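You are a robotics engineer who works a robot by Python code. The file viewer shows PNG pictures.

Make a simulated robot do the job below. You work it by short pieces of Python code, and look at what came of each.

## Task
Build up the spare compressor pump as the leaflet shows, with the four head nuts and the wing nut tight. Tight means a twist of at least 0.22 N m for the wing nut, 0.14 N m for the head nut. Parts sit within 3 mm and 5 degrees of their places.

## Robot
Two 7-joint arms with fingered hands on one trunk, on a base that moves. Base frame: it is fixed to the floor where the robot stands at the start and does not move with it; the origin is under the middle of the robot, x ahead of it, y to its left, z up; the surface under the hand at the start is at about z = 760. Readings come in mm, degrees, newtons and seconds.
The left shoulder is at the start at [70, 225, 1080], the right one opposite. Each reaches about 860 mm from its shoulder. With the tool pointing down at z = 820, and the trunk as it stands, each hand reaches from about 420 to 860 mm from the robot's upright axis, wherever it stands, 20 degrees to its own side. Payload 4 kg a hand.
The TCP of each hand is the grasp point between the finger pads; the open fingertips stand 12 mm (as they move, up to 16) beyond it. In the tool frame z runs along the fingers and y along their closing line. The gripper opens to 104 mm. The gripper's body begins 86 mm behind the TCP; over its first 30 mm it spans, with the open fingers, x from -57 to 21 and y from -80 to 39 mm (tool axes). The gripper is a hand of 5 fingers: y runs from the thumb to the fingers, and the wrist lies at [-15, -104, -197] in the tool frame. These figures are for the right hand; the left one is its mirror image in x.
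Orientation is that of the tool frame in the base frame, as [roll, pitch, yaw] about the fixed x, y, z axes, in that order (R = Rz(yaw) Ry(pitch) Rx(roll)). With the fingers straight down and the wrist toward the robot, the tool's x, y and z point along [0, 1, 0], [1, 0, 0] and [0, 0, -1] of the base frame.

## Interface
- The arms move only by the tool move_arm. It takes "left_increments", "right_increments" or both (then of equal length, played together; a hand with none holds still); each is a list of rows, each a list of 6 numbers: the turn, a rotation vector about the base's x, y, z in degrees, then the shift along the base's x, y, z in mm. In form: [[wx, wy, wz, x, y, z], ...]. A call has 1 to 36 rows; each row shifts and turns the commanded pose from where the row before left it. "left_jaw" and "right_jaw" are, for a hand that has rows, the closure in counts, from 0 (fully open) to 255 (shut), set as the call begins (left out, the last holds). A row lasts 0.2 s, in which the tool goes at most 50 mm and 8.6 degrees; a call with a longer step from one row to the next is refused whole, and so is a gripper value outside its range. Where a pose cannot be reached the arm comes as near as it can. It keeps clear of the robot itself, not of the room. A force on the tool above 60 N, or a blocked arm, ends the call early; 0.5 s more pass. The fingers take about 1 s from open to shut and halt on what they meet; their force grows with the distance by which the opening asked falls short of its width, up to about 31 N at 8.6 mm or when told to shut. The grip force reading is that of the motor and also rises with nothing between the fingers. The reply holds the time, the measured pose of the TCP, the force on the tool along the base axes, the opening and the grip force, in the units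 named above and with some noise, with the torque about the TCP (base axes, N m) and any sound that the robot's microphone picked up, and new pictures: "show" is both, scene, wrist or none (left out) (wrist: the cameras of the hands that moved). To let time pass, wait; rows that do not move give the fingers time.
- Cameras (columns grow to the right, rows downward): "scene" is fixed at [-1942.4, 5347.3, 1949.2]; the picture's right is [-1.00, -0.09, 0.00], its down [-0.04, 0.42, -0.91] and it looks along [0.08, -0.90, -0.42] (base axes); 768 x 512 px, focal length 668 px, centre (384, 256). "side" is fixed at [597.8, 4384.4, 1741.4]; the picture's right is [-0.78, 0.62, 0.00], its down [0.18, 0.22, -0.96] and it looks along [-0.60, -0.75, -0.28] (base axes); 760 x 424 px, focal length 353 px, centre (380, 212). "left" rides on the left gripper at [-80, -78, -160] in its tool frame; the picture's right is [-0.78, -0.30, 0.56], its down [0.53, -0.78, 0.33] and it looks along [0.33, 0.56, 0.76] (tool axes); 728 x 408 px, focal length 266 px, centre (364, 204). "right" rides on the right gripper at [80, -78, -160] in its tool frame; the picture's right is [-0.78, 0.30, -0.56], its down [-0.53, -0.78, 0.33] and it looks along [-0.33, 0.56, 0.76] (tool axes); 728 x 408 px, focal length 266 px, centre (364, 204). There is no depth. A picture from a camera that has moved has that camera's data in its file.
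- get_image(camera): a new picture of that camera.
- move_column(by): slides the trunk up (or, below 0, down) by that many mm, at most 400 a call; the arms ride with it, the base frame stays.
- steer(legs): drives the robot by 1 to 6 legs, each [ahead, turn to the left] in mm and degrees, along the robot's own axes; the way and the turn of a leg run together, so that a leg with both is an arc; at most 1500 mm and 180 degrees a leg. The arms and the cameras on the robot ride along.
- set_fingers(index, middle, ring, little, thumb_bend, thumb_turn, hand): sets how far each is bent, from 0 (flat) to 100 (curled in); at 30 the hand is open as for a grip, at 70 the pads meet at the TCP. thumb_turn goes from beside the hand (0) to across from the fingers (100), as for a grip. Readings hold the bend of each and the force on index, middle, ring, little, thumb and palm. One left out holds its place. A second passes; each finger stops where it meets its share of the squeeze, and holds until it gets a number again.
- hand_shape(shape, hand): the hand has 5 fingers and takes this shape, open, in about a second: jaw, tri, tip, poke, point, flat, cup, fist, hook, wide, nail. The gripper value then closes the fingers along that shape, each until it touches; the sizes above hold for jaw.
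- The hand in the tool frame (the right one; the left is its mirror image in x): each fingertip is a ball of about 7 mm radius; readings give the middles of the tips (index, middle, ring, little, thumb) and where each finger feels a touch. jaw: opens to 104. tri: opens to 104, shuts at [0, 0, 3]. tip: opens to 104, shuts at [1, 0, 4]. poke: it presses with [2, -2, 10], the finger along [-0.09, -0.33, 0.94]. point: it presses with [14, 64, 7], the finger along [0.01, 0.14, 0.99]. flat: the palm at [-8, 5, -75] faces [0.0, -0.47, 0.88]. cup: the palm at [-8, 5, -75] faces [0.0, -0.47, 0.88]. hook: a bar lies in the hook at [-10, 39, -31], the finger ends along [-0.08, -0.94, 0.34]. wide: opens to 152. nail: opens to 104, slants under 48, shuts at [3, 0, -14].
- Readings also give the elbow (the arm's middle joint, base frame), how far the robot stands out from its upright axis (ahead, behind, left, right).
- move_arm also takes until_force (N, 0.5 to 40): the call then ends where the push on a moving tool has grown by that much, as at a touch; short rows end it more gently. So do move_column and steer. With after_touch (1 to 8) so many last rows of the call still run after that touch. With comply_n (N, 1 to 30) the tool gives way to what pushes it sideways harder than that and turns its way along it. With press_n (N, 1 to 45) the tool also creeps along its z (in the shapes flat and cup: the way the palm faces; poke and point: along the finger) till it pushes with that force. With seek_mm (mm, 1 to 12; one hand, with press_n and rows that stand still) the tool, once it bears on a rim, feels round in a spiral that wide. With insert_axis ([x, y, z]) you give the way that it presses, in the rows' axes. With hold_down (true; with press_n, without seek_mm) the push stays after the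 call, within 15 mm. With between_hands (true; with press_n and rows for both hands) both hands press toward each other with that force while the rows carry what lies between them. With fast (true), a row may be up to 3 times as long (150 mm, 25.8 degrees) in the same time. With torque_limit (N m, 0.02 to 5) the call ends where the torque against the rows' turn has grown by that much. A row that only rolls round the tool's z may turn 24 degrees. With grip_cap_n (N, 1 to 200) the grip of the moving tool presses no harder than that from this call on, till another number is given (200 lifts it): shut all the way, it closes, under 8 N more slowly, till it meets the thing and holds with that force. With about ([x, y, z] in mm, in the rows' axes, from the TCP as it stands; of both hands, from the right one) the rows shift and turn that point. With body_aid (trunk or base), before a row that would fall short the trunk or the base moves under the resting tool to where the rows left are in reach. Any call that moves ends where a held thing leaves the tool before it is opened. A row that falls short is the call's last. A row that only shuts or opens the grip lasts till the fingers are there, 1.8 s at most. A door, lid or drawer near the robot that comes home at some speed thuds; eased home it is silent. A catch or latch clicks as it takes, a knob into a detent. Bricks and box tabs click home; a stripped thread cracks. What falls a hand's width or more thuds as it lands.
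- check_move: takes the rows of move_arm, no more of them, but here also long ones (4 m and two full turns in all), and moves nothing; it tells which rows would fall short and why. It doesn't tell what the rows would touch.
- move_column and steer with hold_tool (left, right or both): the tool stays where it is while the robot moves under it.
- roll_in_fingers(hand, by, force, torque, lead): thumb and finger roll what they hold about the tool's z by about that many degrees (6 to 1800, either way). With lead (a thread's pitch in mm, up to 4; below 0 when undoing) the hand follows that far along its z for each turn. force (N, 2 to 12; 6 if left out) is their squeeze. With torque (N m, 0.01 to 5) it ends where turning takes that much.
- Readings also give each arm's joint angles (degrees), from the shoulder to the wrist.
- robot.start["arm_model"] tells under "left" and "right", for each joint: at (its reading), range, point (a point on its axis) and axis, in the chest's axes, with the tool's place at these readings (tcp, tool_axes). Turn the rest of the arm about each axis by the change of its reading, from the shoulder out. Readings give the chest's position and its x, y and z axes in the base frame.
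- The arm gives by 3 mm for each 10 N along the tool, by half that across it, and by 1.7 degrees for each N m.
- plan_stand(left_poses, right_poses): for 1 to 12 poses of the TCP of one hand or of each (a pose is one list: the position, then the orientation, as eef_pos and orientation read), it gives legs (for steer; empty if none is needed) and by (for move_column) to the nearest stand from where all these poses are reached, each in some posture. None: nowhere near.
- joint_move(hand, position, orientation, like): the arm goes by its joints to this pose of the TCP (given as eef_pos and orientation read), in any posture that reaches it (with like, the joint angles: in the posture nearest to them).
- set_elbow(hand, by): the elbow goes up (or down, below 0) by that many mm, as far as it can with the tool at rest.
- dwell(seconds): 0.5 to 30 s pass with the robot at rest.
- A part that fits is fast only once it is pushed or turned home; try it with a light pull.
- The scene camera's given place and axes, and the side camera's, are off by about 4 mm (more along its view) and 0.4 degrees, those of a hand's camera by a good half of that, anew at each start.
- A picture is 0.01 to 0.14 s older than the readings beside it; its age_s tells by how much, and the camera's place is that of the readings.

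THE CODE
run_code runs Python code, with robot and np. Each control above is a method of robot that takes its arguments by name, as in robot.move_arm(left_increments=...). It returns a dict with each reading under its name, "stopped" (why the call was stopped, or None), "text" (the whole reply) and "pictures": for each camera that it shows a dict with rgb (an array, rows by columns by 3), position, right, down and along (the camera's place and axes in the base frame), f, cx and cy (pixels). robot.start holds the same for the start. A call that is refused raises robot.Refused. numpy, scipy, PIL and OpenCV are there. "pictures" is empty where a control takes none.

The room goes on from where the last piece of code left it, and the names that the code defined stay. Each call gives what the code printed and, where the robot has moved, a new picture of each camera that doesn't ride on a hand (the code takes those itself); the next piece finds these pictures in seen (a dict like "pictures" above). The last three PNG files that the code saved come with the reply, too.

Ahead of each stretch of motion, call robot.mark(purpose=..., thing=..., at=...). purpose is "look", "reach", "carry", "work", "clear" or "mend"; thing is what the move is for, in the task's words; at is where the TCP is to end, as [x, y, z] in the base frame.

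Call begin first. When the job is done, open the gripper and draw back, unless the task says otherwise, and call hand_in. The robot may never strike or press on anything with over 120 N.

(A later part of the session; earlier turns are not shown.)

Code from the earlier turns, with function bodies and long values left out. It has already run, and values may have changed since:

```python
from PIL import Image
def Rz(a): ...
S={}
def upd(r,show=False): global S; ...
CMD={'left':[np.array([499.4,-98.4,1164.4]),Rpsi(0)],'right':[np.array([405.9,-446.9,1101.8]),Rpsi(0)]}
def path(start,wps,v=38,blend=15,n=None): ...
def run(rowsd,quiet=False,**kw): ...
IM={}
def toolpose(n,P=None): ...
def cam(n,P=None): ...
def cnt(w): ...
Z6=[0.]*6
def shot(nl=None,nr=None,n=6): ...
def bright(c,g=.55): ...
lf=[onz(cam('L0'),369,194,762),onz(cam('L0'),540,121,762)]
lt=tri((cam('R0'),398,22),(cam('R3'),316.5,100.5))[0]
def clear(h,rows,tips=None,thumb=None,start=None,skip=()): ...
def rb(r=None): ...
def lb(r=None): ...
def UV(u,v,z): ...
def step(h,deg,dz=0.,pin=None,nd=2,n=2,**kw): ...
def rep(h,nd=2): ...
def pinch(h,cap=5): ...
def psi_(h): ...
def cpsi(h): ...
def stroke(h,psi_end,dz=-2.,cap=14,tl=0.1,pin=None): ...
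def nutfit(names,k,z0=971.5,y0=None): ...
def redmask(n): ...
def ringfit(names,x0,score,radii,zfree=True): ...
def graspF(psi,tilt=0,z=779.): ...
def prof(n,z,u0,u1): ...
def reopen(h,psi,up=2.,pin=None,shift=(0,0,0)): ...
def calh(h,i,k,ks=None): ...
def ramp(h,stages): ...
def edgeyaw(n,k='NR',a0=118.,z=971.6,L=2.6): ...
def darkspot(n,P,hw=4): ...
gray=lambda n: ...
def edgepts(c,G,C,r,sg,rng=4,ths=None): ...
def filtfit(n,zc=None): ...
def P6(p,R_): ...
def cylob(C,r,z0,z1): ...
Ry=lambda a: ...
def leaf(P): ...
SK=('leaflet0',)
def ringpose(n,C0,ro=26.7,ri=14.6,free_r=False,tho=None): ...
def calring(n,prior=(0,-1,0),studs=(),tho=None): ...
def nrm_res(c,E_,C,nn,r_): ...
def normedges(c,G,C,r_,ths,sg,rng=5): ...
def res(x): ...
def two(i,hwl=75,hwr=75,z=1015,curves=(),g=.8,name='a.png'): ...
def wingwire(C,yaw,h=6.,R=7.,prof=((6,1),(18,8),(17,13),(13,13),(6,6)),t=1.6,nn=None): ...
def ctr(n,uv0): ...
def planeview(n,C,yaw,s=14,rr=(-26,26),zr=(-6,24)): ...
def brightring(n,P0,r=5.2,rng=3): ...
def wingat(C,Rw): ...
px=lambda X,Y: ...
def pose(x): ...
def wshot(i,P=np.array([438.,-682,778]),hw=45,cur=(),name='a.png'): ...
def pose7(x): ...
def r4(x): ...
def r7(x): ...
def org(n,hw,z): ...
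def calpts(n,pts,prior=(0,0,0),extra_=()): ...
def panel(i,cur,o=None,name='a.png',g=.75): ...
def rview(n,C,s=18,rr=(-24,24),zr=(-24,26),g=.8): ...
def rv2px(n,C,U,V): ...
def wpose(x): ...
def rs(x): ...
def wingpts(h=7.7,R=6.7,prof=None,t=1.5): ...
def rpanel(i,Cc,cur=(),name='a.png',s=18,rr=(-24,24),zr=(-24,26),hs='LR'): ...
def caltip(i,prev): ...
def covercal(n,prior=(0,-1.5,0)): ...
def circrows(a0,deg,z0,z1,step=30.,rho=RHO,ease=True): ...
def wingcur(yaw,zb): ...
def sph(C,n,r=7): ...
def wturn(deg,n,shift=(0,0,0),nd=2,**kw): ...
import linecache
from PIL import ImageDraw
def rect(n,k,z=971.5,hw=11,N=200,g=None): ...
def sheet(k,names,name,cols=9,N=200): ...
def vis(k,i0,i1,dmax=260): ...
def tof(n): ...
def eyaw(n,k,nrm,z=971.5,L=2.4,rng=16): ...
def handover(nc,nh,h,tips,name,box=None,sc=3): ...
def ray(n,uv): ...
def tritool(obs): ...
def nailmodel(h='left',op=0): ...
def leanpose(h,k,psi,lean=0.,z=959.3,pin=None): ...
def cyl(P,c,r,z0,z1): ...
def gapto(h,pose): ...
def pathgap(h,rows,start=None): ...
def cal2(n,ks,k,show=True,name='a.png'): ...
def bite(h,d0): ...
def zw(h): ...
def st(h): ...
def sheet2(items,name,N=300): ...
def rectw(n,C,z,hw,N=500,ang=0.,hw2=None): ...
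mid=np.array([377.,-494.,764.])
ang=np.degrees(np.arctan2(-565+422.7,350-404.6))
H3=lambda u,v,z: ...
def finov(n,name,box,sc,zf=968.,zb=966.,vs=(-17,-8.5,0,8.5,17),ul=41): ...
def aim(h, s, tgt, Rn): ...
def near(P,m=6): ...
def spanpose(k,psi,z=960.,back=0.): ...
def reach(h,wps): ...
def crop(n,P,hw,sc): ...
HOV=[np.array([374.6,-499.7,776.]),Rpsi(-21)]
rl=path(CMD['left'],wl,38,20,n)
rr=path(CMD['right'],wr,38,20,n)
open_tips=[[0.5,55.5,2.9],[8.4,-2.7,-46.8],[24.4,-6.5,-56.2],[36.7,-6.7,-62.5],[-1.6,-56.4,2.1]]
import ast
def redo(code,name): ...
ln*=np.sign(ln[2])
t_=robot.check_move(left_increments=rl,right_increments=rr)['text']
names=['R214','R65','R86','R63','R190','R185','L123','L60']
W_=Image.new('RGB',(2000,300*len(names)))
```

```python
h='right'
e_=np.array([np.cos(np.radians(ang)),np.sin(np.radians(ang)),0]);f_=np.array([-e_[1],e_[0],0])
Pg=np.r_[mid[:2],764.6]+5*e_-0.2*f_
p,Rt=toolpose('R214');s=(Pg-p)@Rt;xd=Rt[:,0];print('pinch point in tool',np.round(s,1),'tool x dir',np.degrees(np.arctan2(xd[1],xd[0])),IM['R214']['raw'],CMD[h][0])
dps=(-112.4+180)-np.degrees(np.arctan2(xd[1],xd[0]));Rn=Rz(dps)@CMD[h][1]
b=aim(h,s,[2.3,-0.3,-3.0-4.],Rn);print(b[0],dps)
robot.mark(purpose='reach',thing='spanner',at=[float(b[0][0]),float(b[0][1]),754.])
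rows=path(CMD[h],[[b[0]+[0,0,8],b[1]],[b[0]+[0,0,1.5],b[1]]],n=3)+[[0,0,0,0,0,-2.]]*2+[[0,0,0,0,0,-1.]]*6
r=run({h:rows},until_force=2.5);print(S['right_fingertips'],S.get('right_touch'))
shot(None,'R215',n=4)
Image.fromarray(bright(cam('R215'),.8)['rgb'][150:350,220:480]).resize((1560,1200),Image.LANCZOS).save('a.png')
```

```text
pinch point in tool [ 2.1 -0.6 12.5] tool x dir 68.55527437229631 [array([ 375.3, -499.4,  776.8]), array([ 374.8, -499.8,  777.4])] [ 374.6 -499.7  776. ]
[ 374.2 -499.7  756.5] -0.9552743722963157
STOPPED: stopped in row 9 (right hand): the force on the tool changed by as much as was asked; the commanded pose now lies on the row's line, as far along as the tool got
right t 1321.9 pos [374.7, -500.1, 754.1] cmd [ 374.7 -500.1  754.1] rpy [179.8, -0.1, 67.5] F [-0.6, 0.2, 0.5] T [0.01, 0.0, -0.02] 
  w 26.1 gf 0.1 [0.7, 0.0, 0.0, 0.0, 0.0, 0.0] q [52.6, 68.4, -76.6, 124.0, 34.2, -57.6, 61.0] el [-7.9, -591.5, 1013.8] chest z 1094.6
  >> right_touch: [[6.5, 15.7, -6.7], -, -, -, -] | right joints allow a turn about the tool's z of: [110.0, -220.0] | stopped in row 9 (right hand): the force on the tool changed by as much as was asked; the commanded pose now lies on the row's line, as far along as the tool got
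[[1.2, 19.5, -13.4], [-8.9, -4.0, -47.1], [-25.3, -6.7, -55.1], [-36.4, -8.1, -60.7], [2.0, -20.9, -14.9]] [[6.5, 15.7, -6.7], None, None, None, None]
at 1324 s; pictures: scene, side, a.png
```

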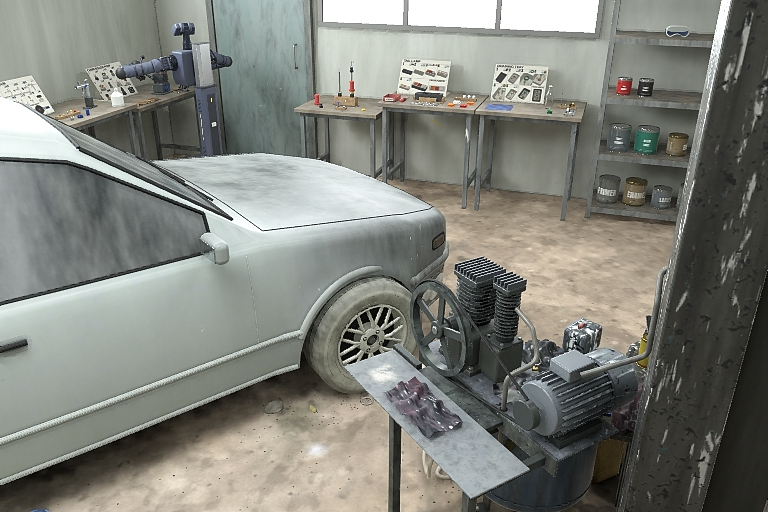

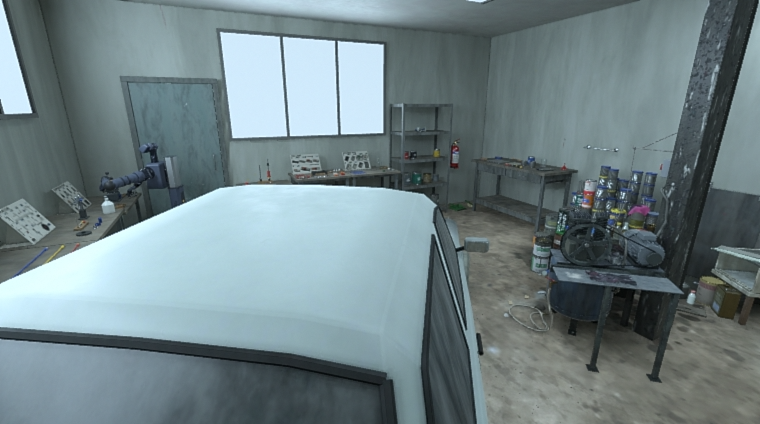

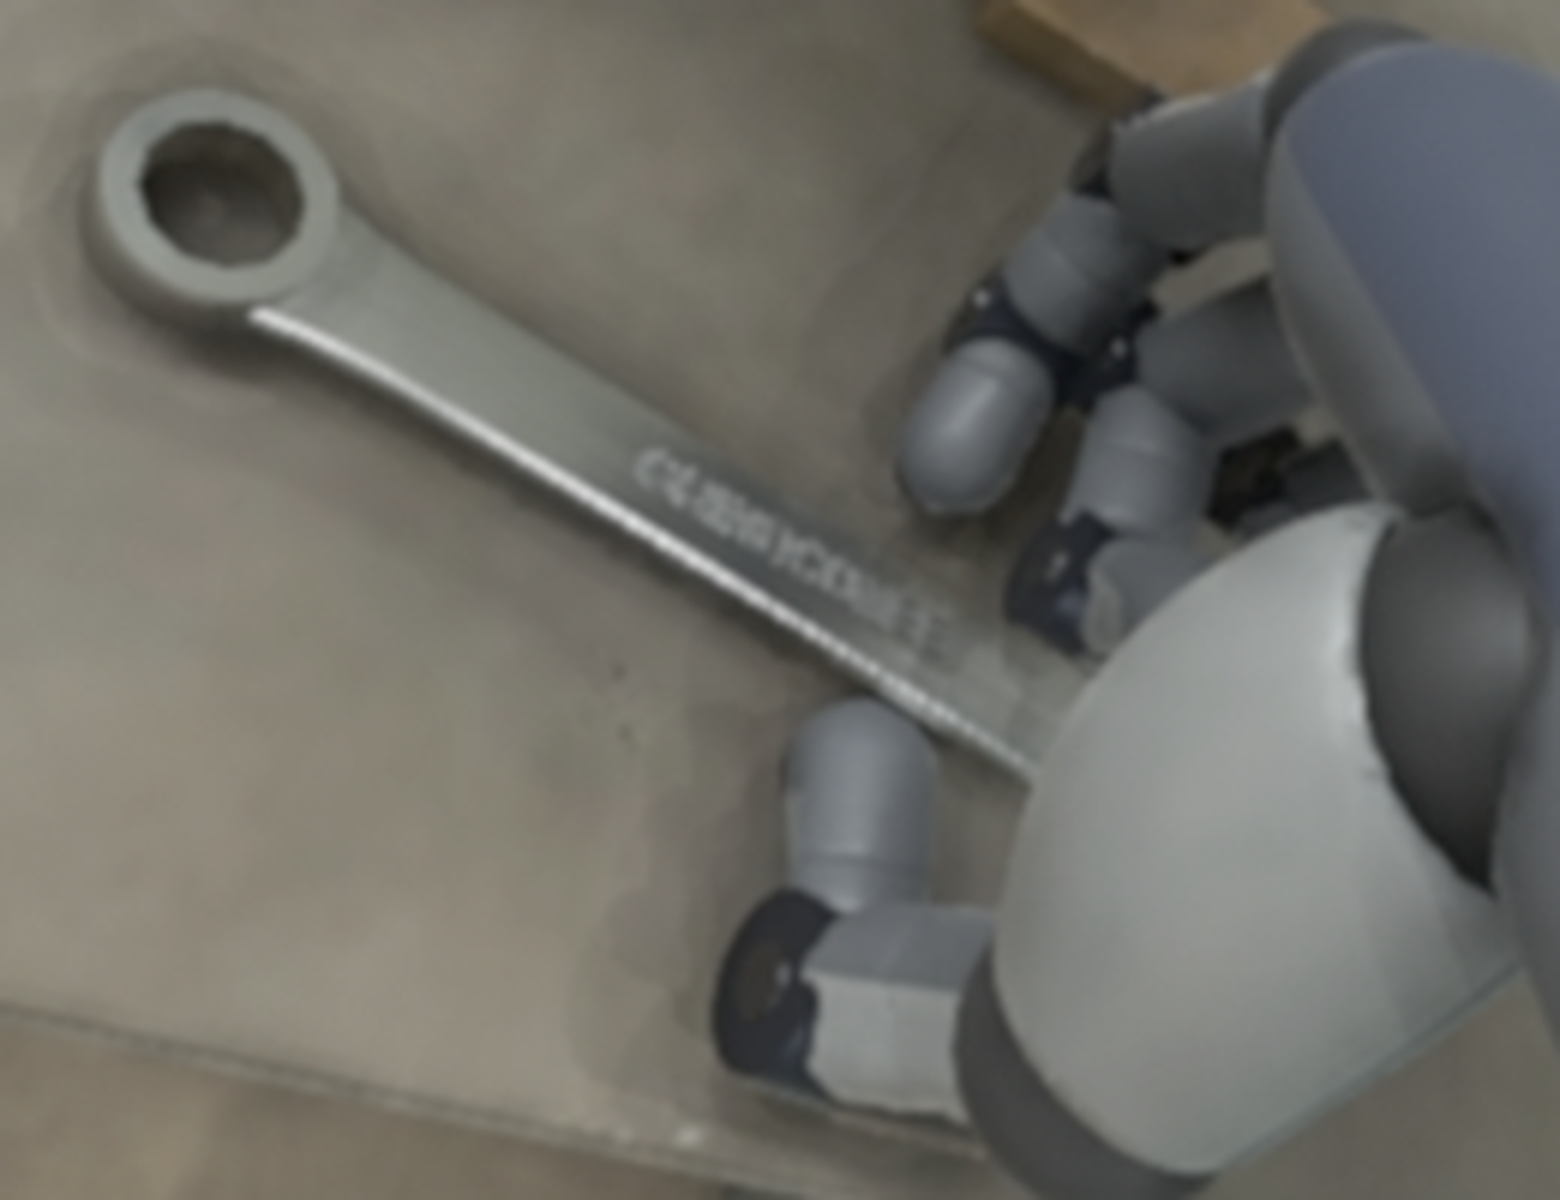

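```python
h='right'
robot.mark(purpose='carry',thing='spanner',at=[374.7,-500.1,775.])
run({h:[Z6]*2},press_n=3,quiet=True)
run({h:[Z6]*7},right_jaw=255,grip_cap_n=5,press_n=3,quiet=True);rb()
for i in range(3):
    if min(S['right_finger forces'][0],S['right_finger forces'][4])>2.5 and S['right_grip_width']<16: break
    upd(robot.dwell(seconds=0.5));rb()
print(S['right_grip_force'])
```

```text
>> left_mean force: [0.4, -0.16, 0.14] | right_mean force: [0.04, 0.0, 1.66] | right_touch: [[5.7, 15.7, -7.4], -, -, -, -] | right joints allow a turn about the tool's z of: [110.0, -220.0]
  >> left_mean force: [-0.05, 0.18, -0.05] | right_mean force: [0.25, -0.25, 3.63] | right_touch: [[4.0, 5.8, -10.6], -, -, -, [1.5, -7.8, -11.5]] | right joints allow a turn about the tool's z of: [110.0, -220.0]
t 1327.6 pos [374.7, -500.2, 754.1] yaw [179.7, -0.2, 67.5] F [0.2, -0.6, 4.2] T [0.01, 0.03, -0.03] w 8.3 gf 4.9 [5.2, 0.1, 0.0, 0.1, 3.8, 0.0] 
   tips [3.1, 9.7, -13.9] [2.5, -12.9, -14.7] touch [[4.0, 5.8, -10.6], None, None, None, [1.5, -7.8, -11.5]] None
4.9
at 1328 s; pictures: scene, side
```

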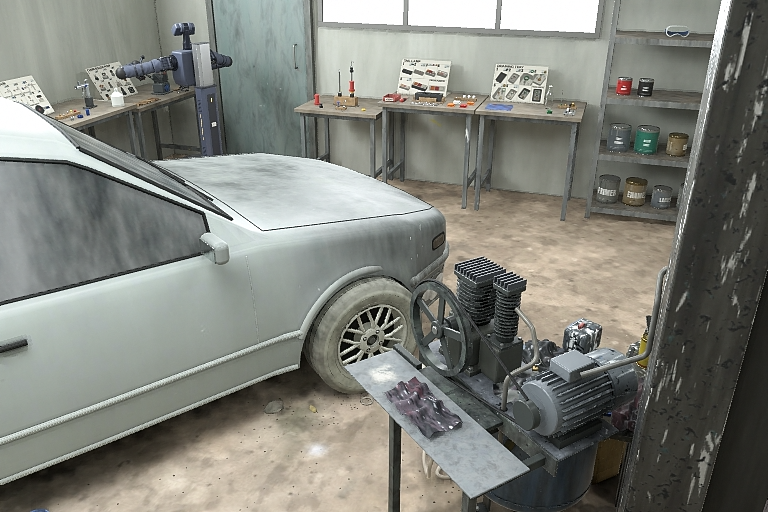

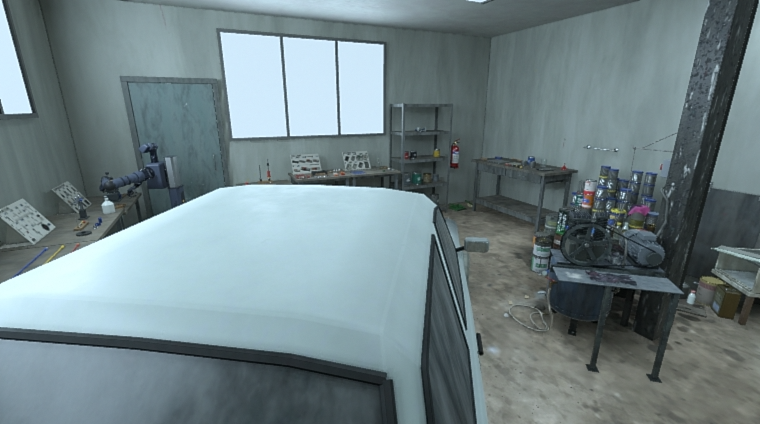

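```python
h='right'
run({h:[Z6]*2},grip_cap_n=12,press_n=3,quiet=True);rb()
if min(S['right_finger forces'][0],S['right_finger forces'][4])>6 and S['right_grip_width']>5:
    run({h:[[0,0,0,0,0,4],[0,0,0,0,0,8],[0,0,0,0,0,6],Z6,Z6]},quiet=True);rb()
shot('L216','R216',n=6);rep(h,1);rb()
Image.fromarray(bright(cam('R216'),.8)['rgb'][150:350,220:480]).resize((1560,1200),Image.LANCZOS).save('a.png')
Image.fromarray(bright(cam('L216'),.8)['rgb'][180:320,490:670]).resize((1440,1120),Image.LANCZOS).save('b.png')
```

```text
>> left_mean force: [-0.02, -0.32, 0.09] | right_mean force: [0.5, -0.38, 2.55] | right_touch: [[4.9, 5.2, -12.3], -, -, -, [2.0, -8.2, -12.3]] | right joints allow a turn about the tool's z of: [110.0, -220.0]
t 1330.5 pos [374.6, -500.2, 753.8] yaw [179.8, -0.1, 67.5] F [0.0, -0.9, 3.0] T [0.01, 0.02, -0.02] w 8.8 gf 5.0 [4.4, 0.0, 0.0, 0.0, 4.3, 0.1] 
   tips [4.6, 9.7, -14.2] [2.5, -12.9, -14.7] touch [[4.9, 5.2, -12.3], None, None, None, [2.0, -8.2, -12.3]] None
psi -22 z 754.0 Tz [-0.02, 0.05] 0.015 Ftool [-0.5 -0.  -3.2] w 8.8 ff 5.0 4.8 I [  4.1   5.4 -11.4] T [  2.8  -8.  -12. ] gap 13.4 tips x 3.4 3.5 
t 1335.6 pos [374.6, -500.1, 754.0] yaw [179.8, -0.1, 67.5] F [-0.4, -0.1, 2.3] T [0.02, -0.04, 0.05] w 8.8 gf 5.1 [5.0, 0.1, 0.0, 0.1, 4.8, 0.1] 
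   tips [3.4, 11.1, -13.8] [3.5, -13.1, -16.2] touch [[3.3, 5.6, -10.4], None, None, None, [3.5, -7.7, -11.8]] None
at 1336 s; pictures: scene, side, a.png, b.png
```

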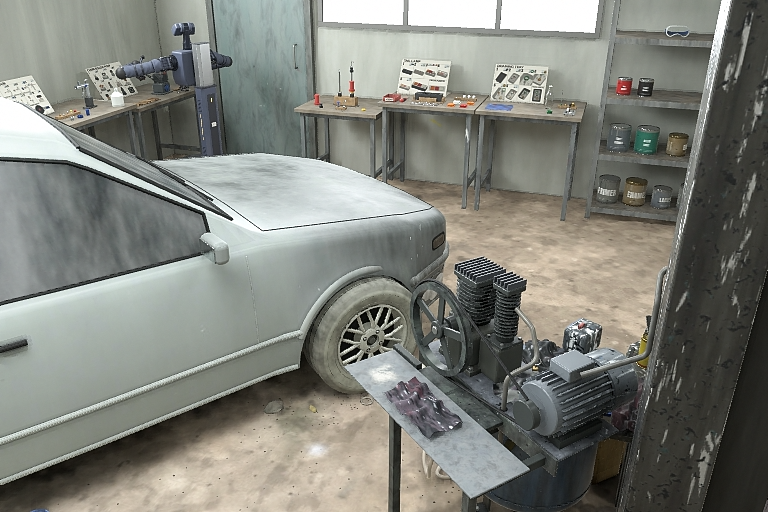

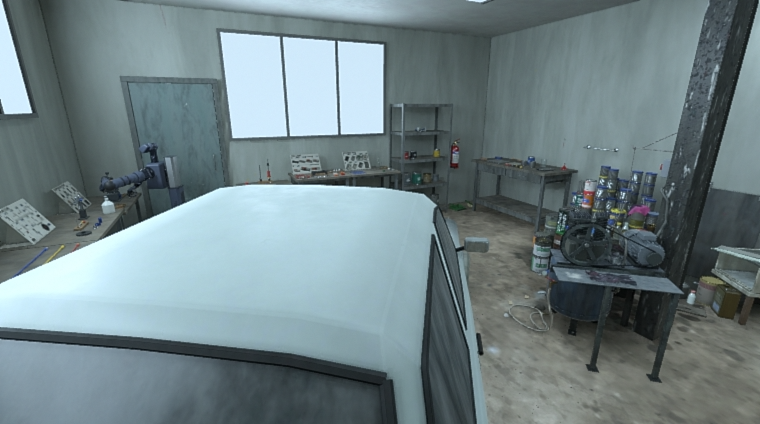

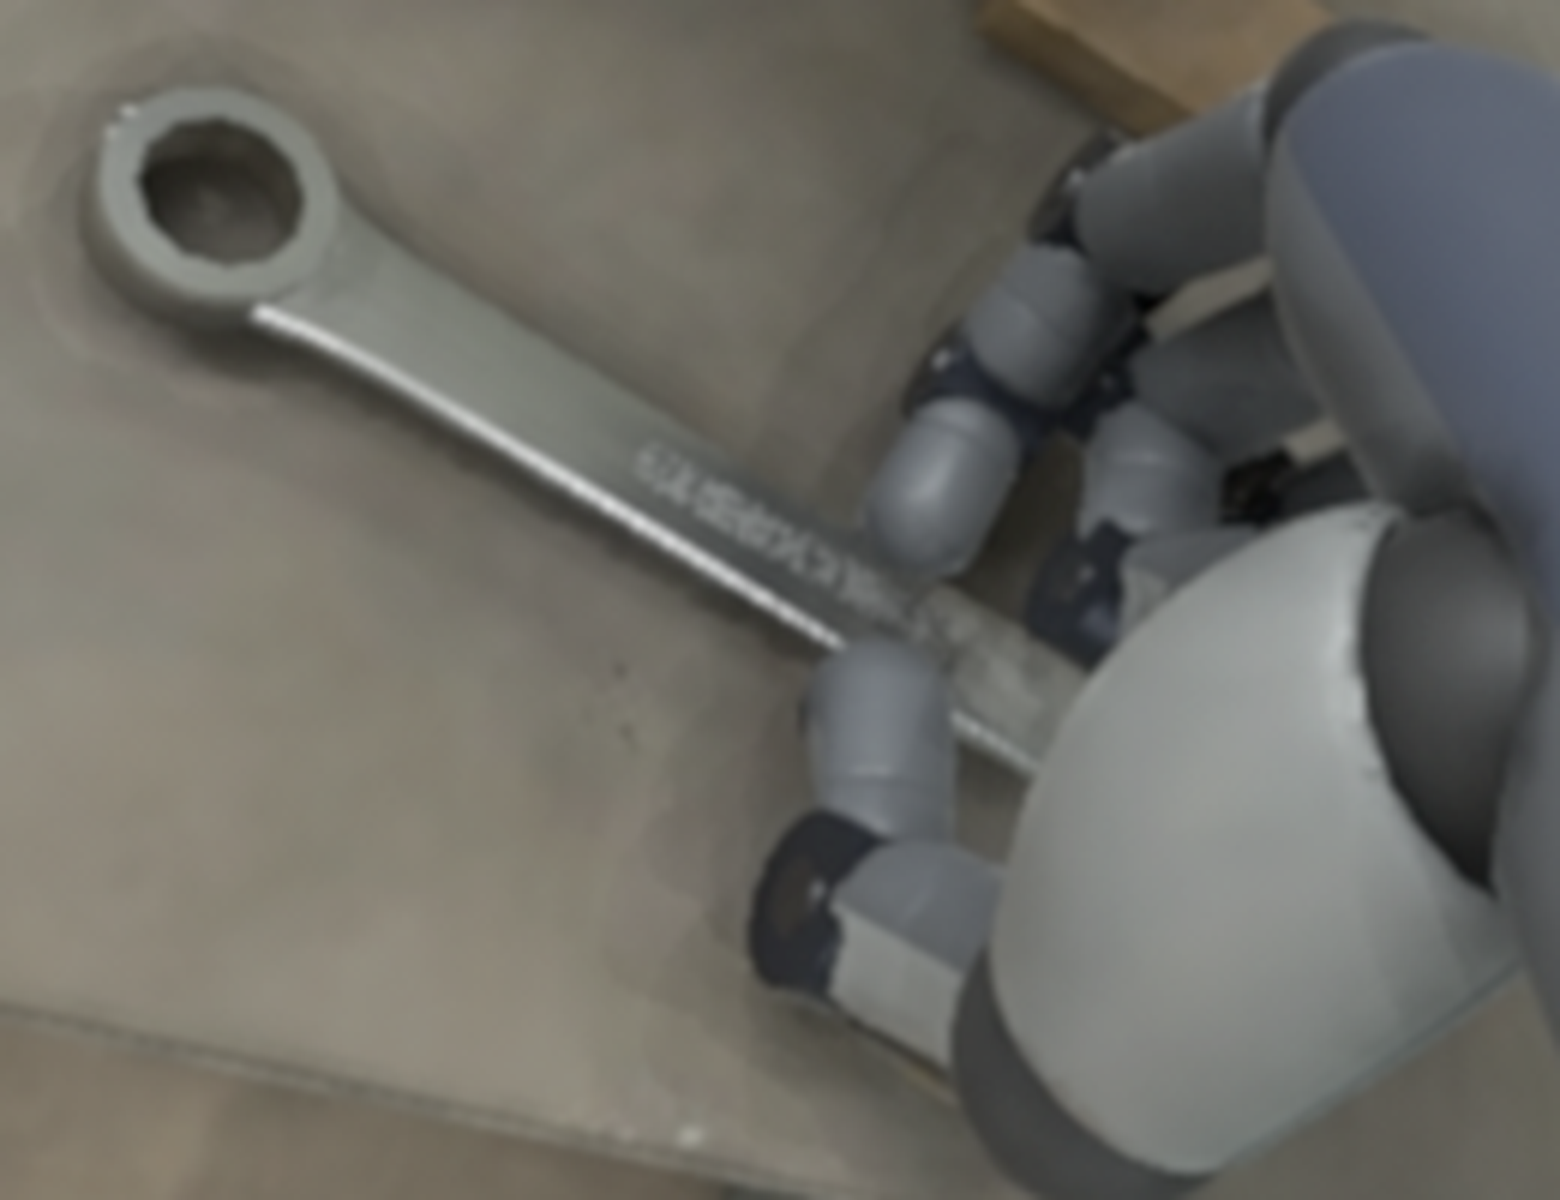

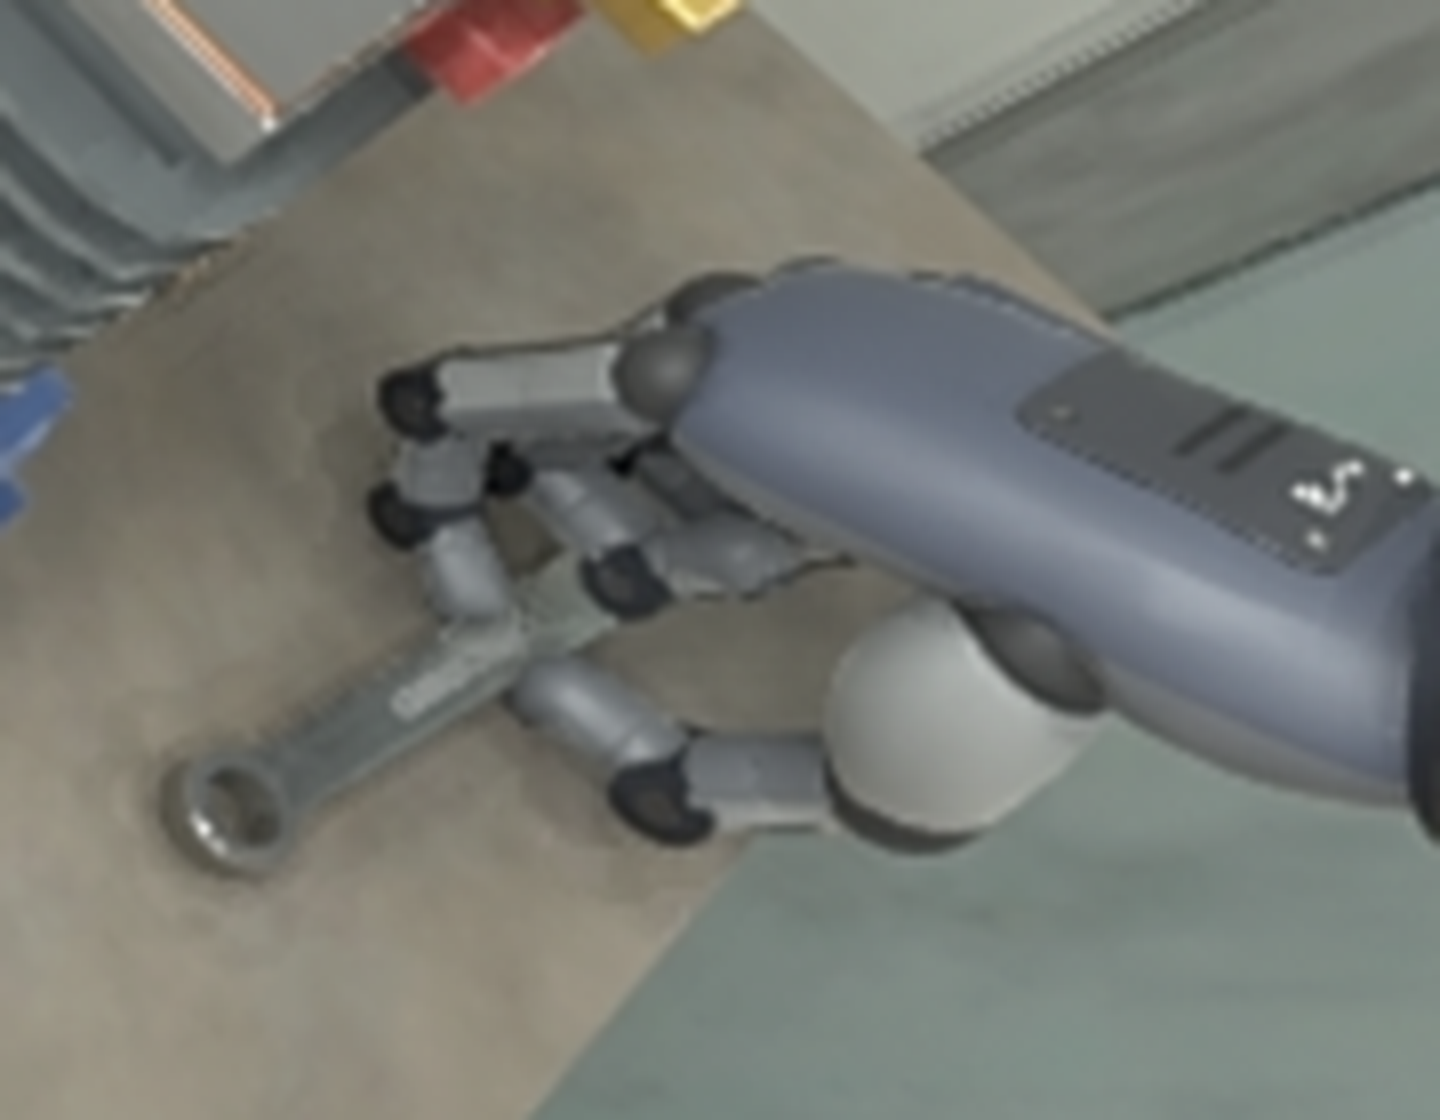

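```python
h='right'
run({h:[Z6]*3},right_jaw=255,grip_cap_n=12,quiet=True);rb()
t=S.get('right_touch')
if t and t[0] and t[4] and np.linalg.norm((np.array(t[0])-t[4])[:2])>11.5:
    run({h:[[0,0,0,0,0,4],[0,0,0,0,0,8],[0,0,0,0,0,6],Z6,Z6]},quiet=True);rb()
shot('L217','R217',n=6);rep(h,1);rb()
Image.fromarray(bright(cam('R217'),.8)['rgb'][150:350,220:480]).resize((1560,1200),Image.LANCZOS).save('a.png')
Image.fromarray(bright(cam('L217'),.8)['rgb'][180:320,490:670]).resize((1440,1120),Image.LANCZOS).save('b.png')
```

```text
>> left_mean force: [0.38, -0.03, 0.05] | right_mean force: [-0.26, -0.72, 3.14] | right_touch: [[2.4, 6.2, -11.3], -, -, -, [2.1, -8.2, -11.4]] | right joints allow a turn about the tool's z of: [110.0, -220.0]
t 1338.5 pos [374.6, -500.3, 754.1] yaw [179.8, -0.1, 67.5] F [-0.2, 0.5, 2.3] T [0.03, 0.0, -0.01] w 8.7 gf 4.9 [4.8, 0.1, 0.0, 0.1, 5.0, 0.0] 
   tips [3.8, 10.0, -13.8] [3.5, -13.1, -16.2] touch [[2.4, 6.2, -11.3], None, None, None, [2.1, -8.2, -11.4]] None
  >> left_mean force: [0.15, -0.29, -0.06] | right_mean force: [-0.02, -0.31, -1.09] | right_touch: [[2.3, 1.7, -10.5], -, -, -, [2.9, -8.4, -6.5]] | right joints allow a turn about the tool's z of: [110.0, -220.0]
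t 1340.1 pos [374.2, -501.2, 769.8] yaw [179.8, -0.1, 67.5] F [0.2, -0.4, -1.0] T [0.03, 0.01, 0.0] w 4.4 gf 12.3 [11.2, 0.1, 0.1, 0.1, 10.9, 0.0] 
   tips [4.1, 7.0, -15.0] [1.5, -12.7, -12.5] touch [[2.3, 1.7, -10.5], None, None, None, [2.9, -8.4, -6.5]] None
psi -22 z 770.3 Tz [0.0, -0.01] -0.005 Ftool [-0.1 -0.1  0.6] w 4.0 ff 10.9 11.5 I [  3.2   2.8 -11.4] T [ 2.6 -7.8 -6.2] gap 10.7 tips x 4.0 2.6 
t 1345.3 pos [374.3, -501.3, 770.3] yaw [179.8, -0.1, 67.5] F [0.1, 0.0, -1.4] T [0.0, -0.02, -0.01] w 4.0 gf 11.7 [10.9, 0.0, 0.0, 0.0, 11.5, 0.1] 
   tips [4.0, 7.8, -13.7] [2.6, -13.0, -13.9] touch [[4.2, 4.0, -12.4], None, None, None, [2.4, -7.2, -6.0]] None
at 1346 s; pictures: scene, side, a.png, b.png
```

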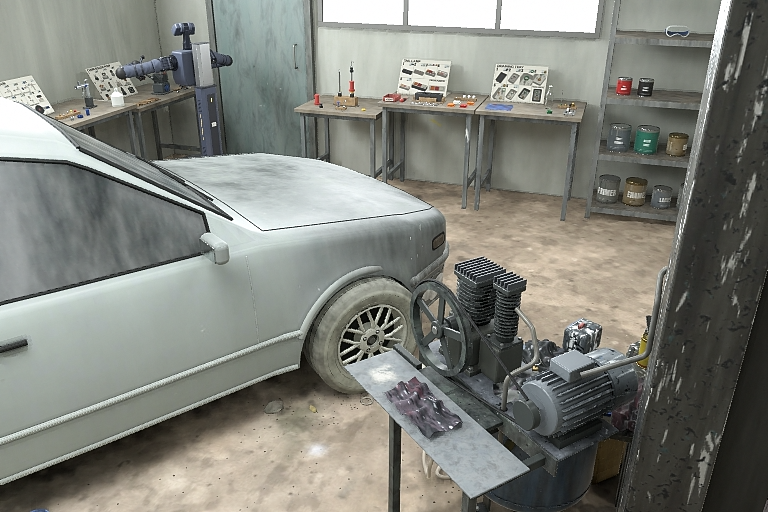

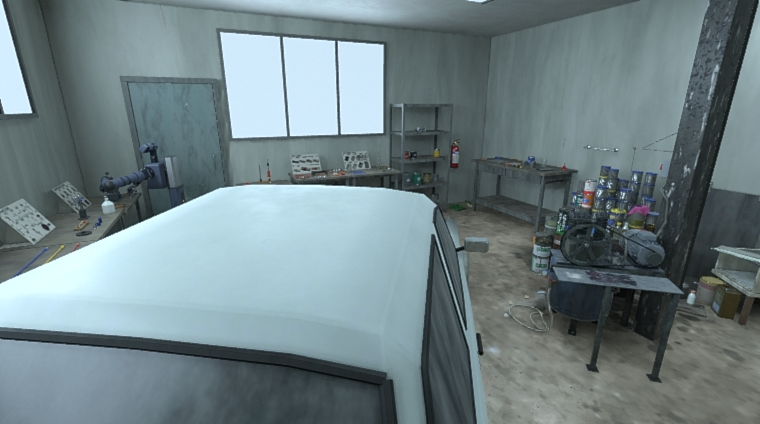

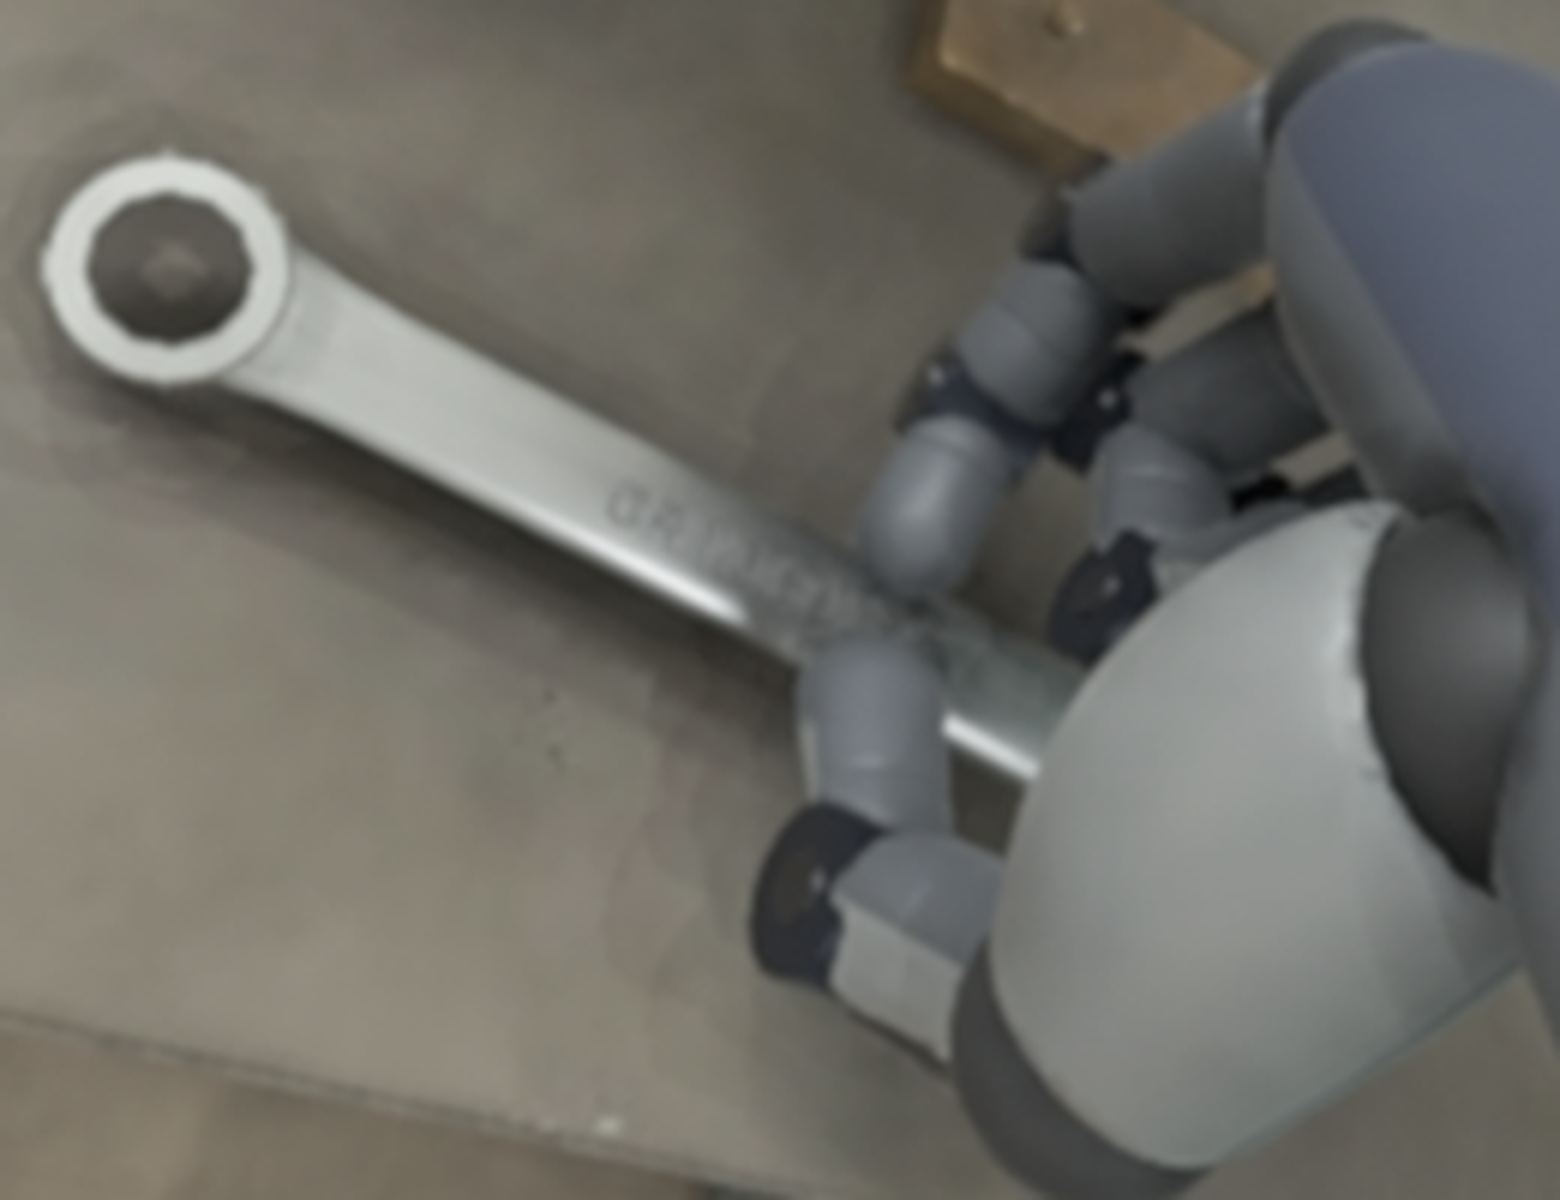

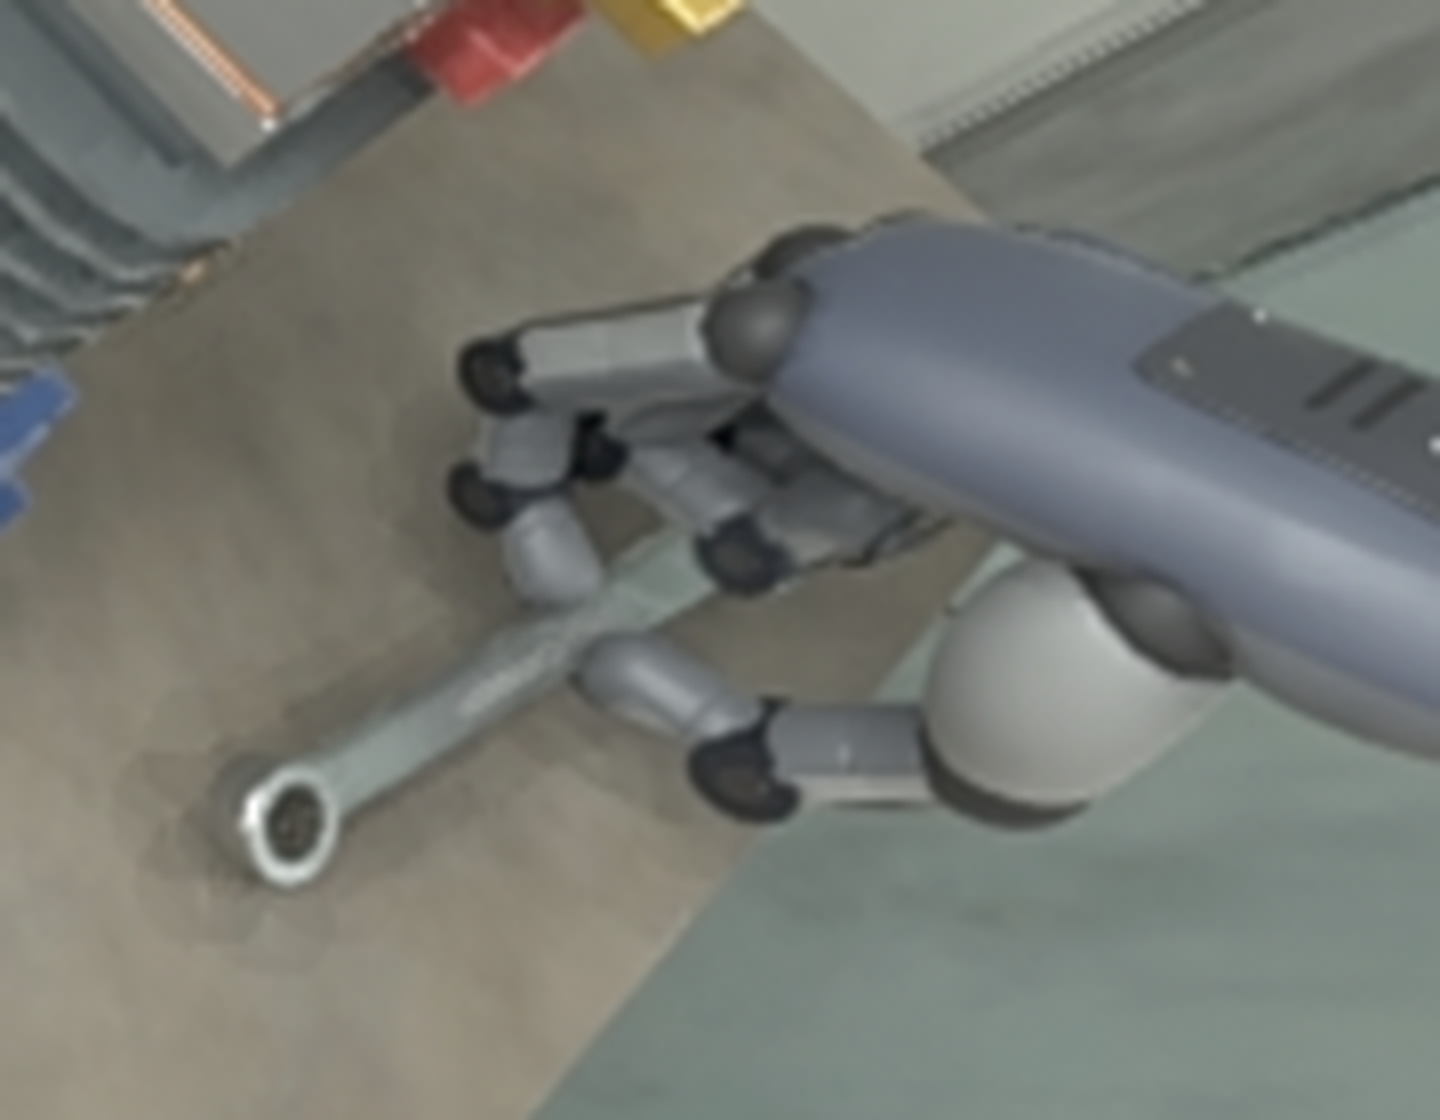

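```python
h='right'
robot.mark(purpose='mend',thing='spanner (rolled in the pinch)',at=[374.6,-500.3,758.])
r=run({h:[[0,0,0,0,0,-3]]*2+[[0,0,0,0,0,-1.5]]*6},until_force=2.5,quiet=True);rb()
run({h:[Z6,Z6,[0,0,0,0,0,6],[0,0,0,0,0,12],[0,0,0,0,0,10]]},right_jaw=cnt(28),grip_cap_n=200,quiet=True);rb();print(S.get('heard'))
upd(robot.hand_shape(shape='tri',hand='right'));print(S['right_fingertips'],S['right_eef_pos'])
shot(None,'R218',n=6);IM['R218']['d']=np.array([-.3,-1.2,0,0,0,0])
im=rectw('R218',mid,766,100,2000,ang,20);dr=ImageDraw.Draw(im);dr.line([(0,200),(2000,200)],fill='lime')
for x in range(0,2000,100): dr.line([(x,195),(x,205)],fill='lime')
im.save('a.png')
```

```text
STOPPED: stopped in row 8 (right hand): the force on the tool changed by as much as was asked; the commanded pose now lies on the row's line, as far along as the tool got
  >> right_touch: [[1.6, 6.3, -7.7], -, -, -, [-0.5, -6.1, -8.0]] | right joints allow a turn about the tool's z of: [110.0, -220.0] | stopped in row 8 (right hand): the force on the tool changed by as much as was asked; the commanded pose now lies on the row's line, as far along as the tool got
t 1348.2 pos [374.3, -499.2, 757.1] yaw [179.8, -0.1, 67.5] F [0.0, -0.8, -0.4] T [0.02, 0.0, -0.02] w 4.1 gf 11.8 [15.7, 0.1, 0.0, 0.0, 11.2, 0.0] 
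   tips [2.9, 11.3, -11.3] [1.2, -11.6, -14.3] touch [[1.6, 6.3, -7.7], None, None, None, [-0.5, -6.1, -8.0]] None
  >> right joints allow a turn about the tool's z of: [110.0, -220.0]
t 1350.7 pos [373.8, -500.3, 786.3] yaw [179.8, -0.1, 67.5] F [0.8, -0.3, 0.1] T [0.02, 0.02, 0.02] w 28.1 gf 0.1 [0.0, 0.0, 0.0, 0.1, 0.0, 0.0] 
   tips [1.4, 21.1, -13.6] [1.7, -22.5, -14.8] touch None None
None
[[8.0, 55.0, 3.6], [-9.4, 54.5, 3.5], [-24.5, -8.0, -56.2], [-36.9, -7.9, -61.6], [1.1, -59.3, 2.3]] [373.9, -500.2, 786.1]
at 1354 s; pictures: scene, side, a.png
```

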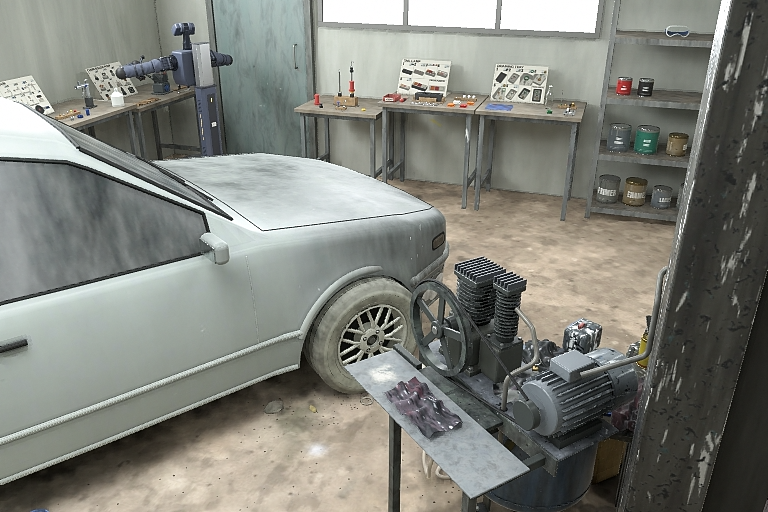

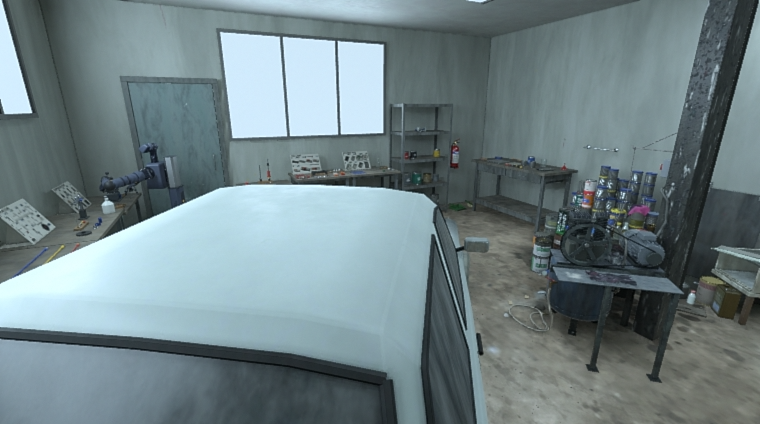

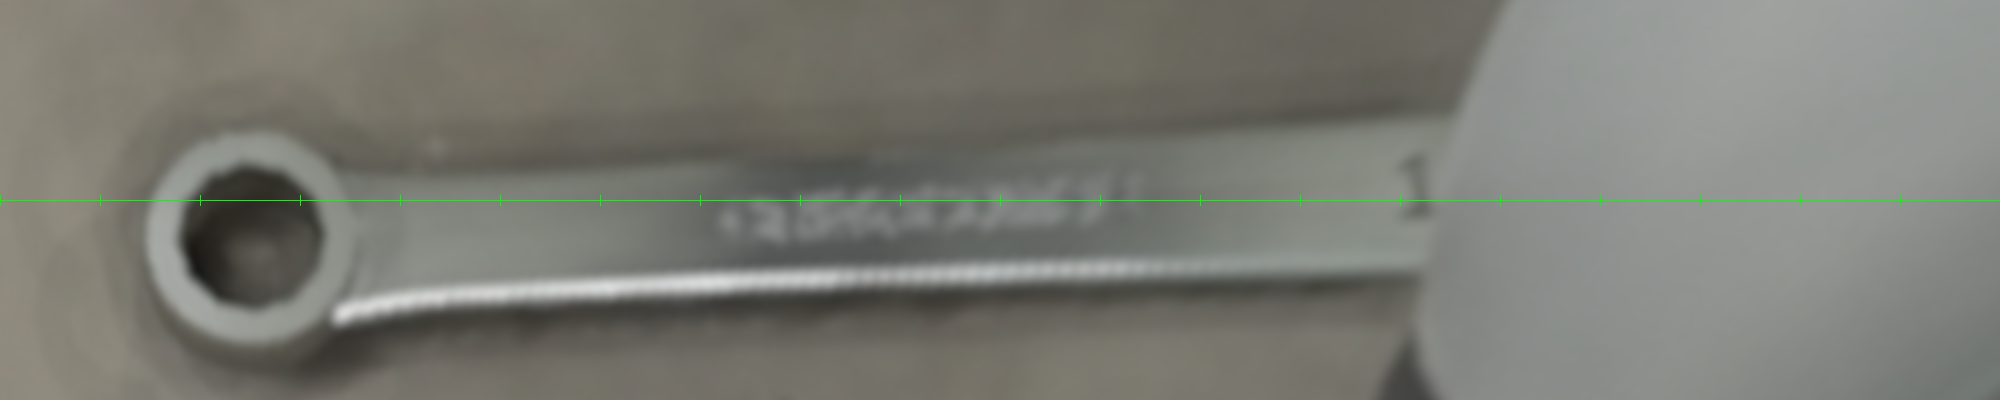

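```python
h='right'
Pg=np.r_[mid[:2],764.6]+5.5*e_-0.3*f_
p,Rt=toolpose('R218');s=(Pg-p)@Rt;xd=Rt[:,0];dps=(-108.1+180)-np.degrees(np.arctan2(xd[1],xd[0]));Rn=Rz(dps)@CMD[h][1]
b=aim(h,s,[0.3,-0.5,7.5],Rn);print(np.round(s,1),b[0],dps)
robot.mark(purpose='reach',thing='spanner',at=[float(x) for x in b[0]])
rows=path(CMD[h],[[b[0]+[0,0,12.5],b[1]]],n=3)+[[0,0,0,0,0,-1.],[0,0,0,0,0,-3.],[0,0,0,0,0,-4.],[0,0,0,0,0,-2.]]+[[0,0,0,0,0,-1.]]*7
r=run({h:rows},right_jaw=cnt(25),until_force=2.5,quiet=True);rb();print(S['right_fingertips'],S['right_finger forces'])
```

```text
[ 1.8 -0.9 21. ] [ 374.6 -497.6  771.6] 4.369091374661153
STOPPED: stopped in row 13 (right hand): the force on the tool changed by as much as was asked; the commanded pose now lies on the row's line, as far along as the tool got
  >> right_touch: [-, -, -, -, [3.5, -24.0, 11.7]] | right joints allow a turn about the tool's z of: [120.0, -210.0] | stopped in row 13 (right hand): the force on the tool changed by as much as was asked; the commanded pose now lies on the row's line, as far along as the tool got
t 1357.7 pos [374.1, -497.9, 771.0] yaw [179.9, 0.0, 71.9] F [-0.1, 0.0, 0.0] T [0.07, 0.03, -0.04] w 25.5 gf 0.0 [0.1, 0.0, 0.0, 0.0, 0.7, 0.1] 
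   tips [9.4, 20.5, 4.2] [0.2, -21.2, 3.7] touch [None, None, None, None, [3.5, -24.0, 11.7]] None
[[9.4, 20.5, 4.2], [-8.9, 19.2, 3.1], [-24.5, -8.0, -56.2], [-36.1, -8.8, -62.3], [0.2, -21.2, 3.7]] [0.1, 0.0, 0.0, 0.0, 0.7, 0.1]
at 1358 s; pictures: scene, side
```

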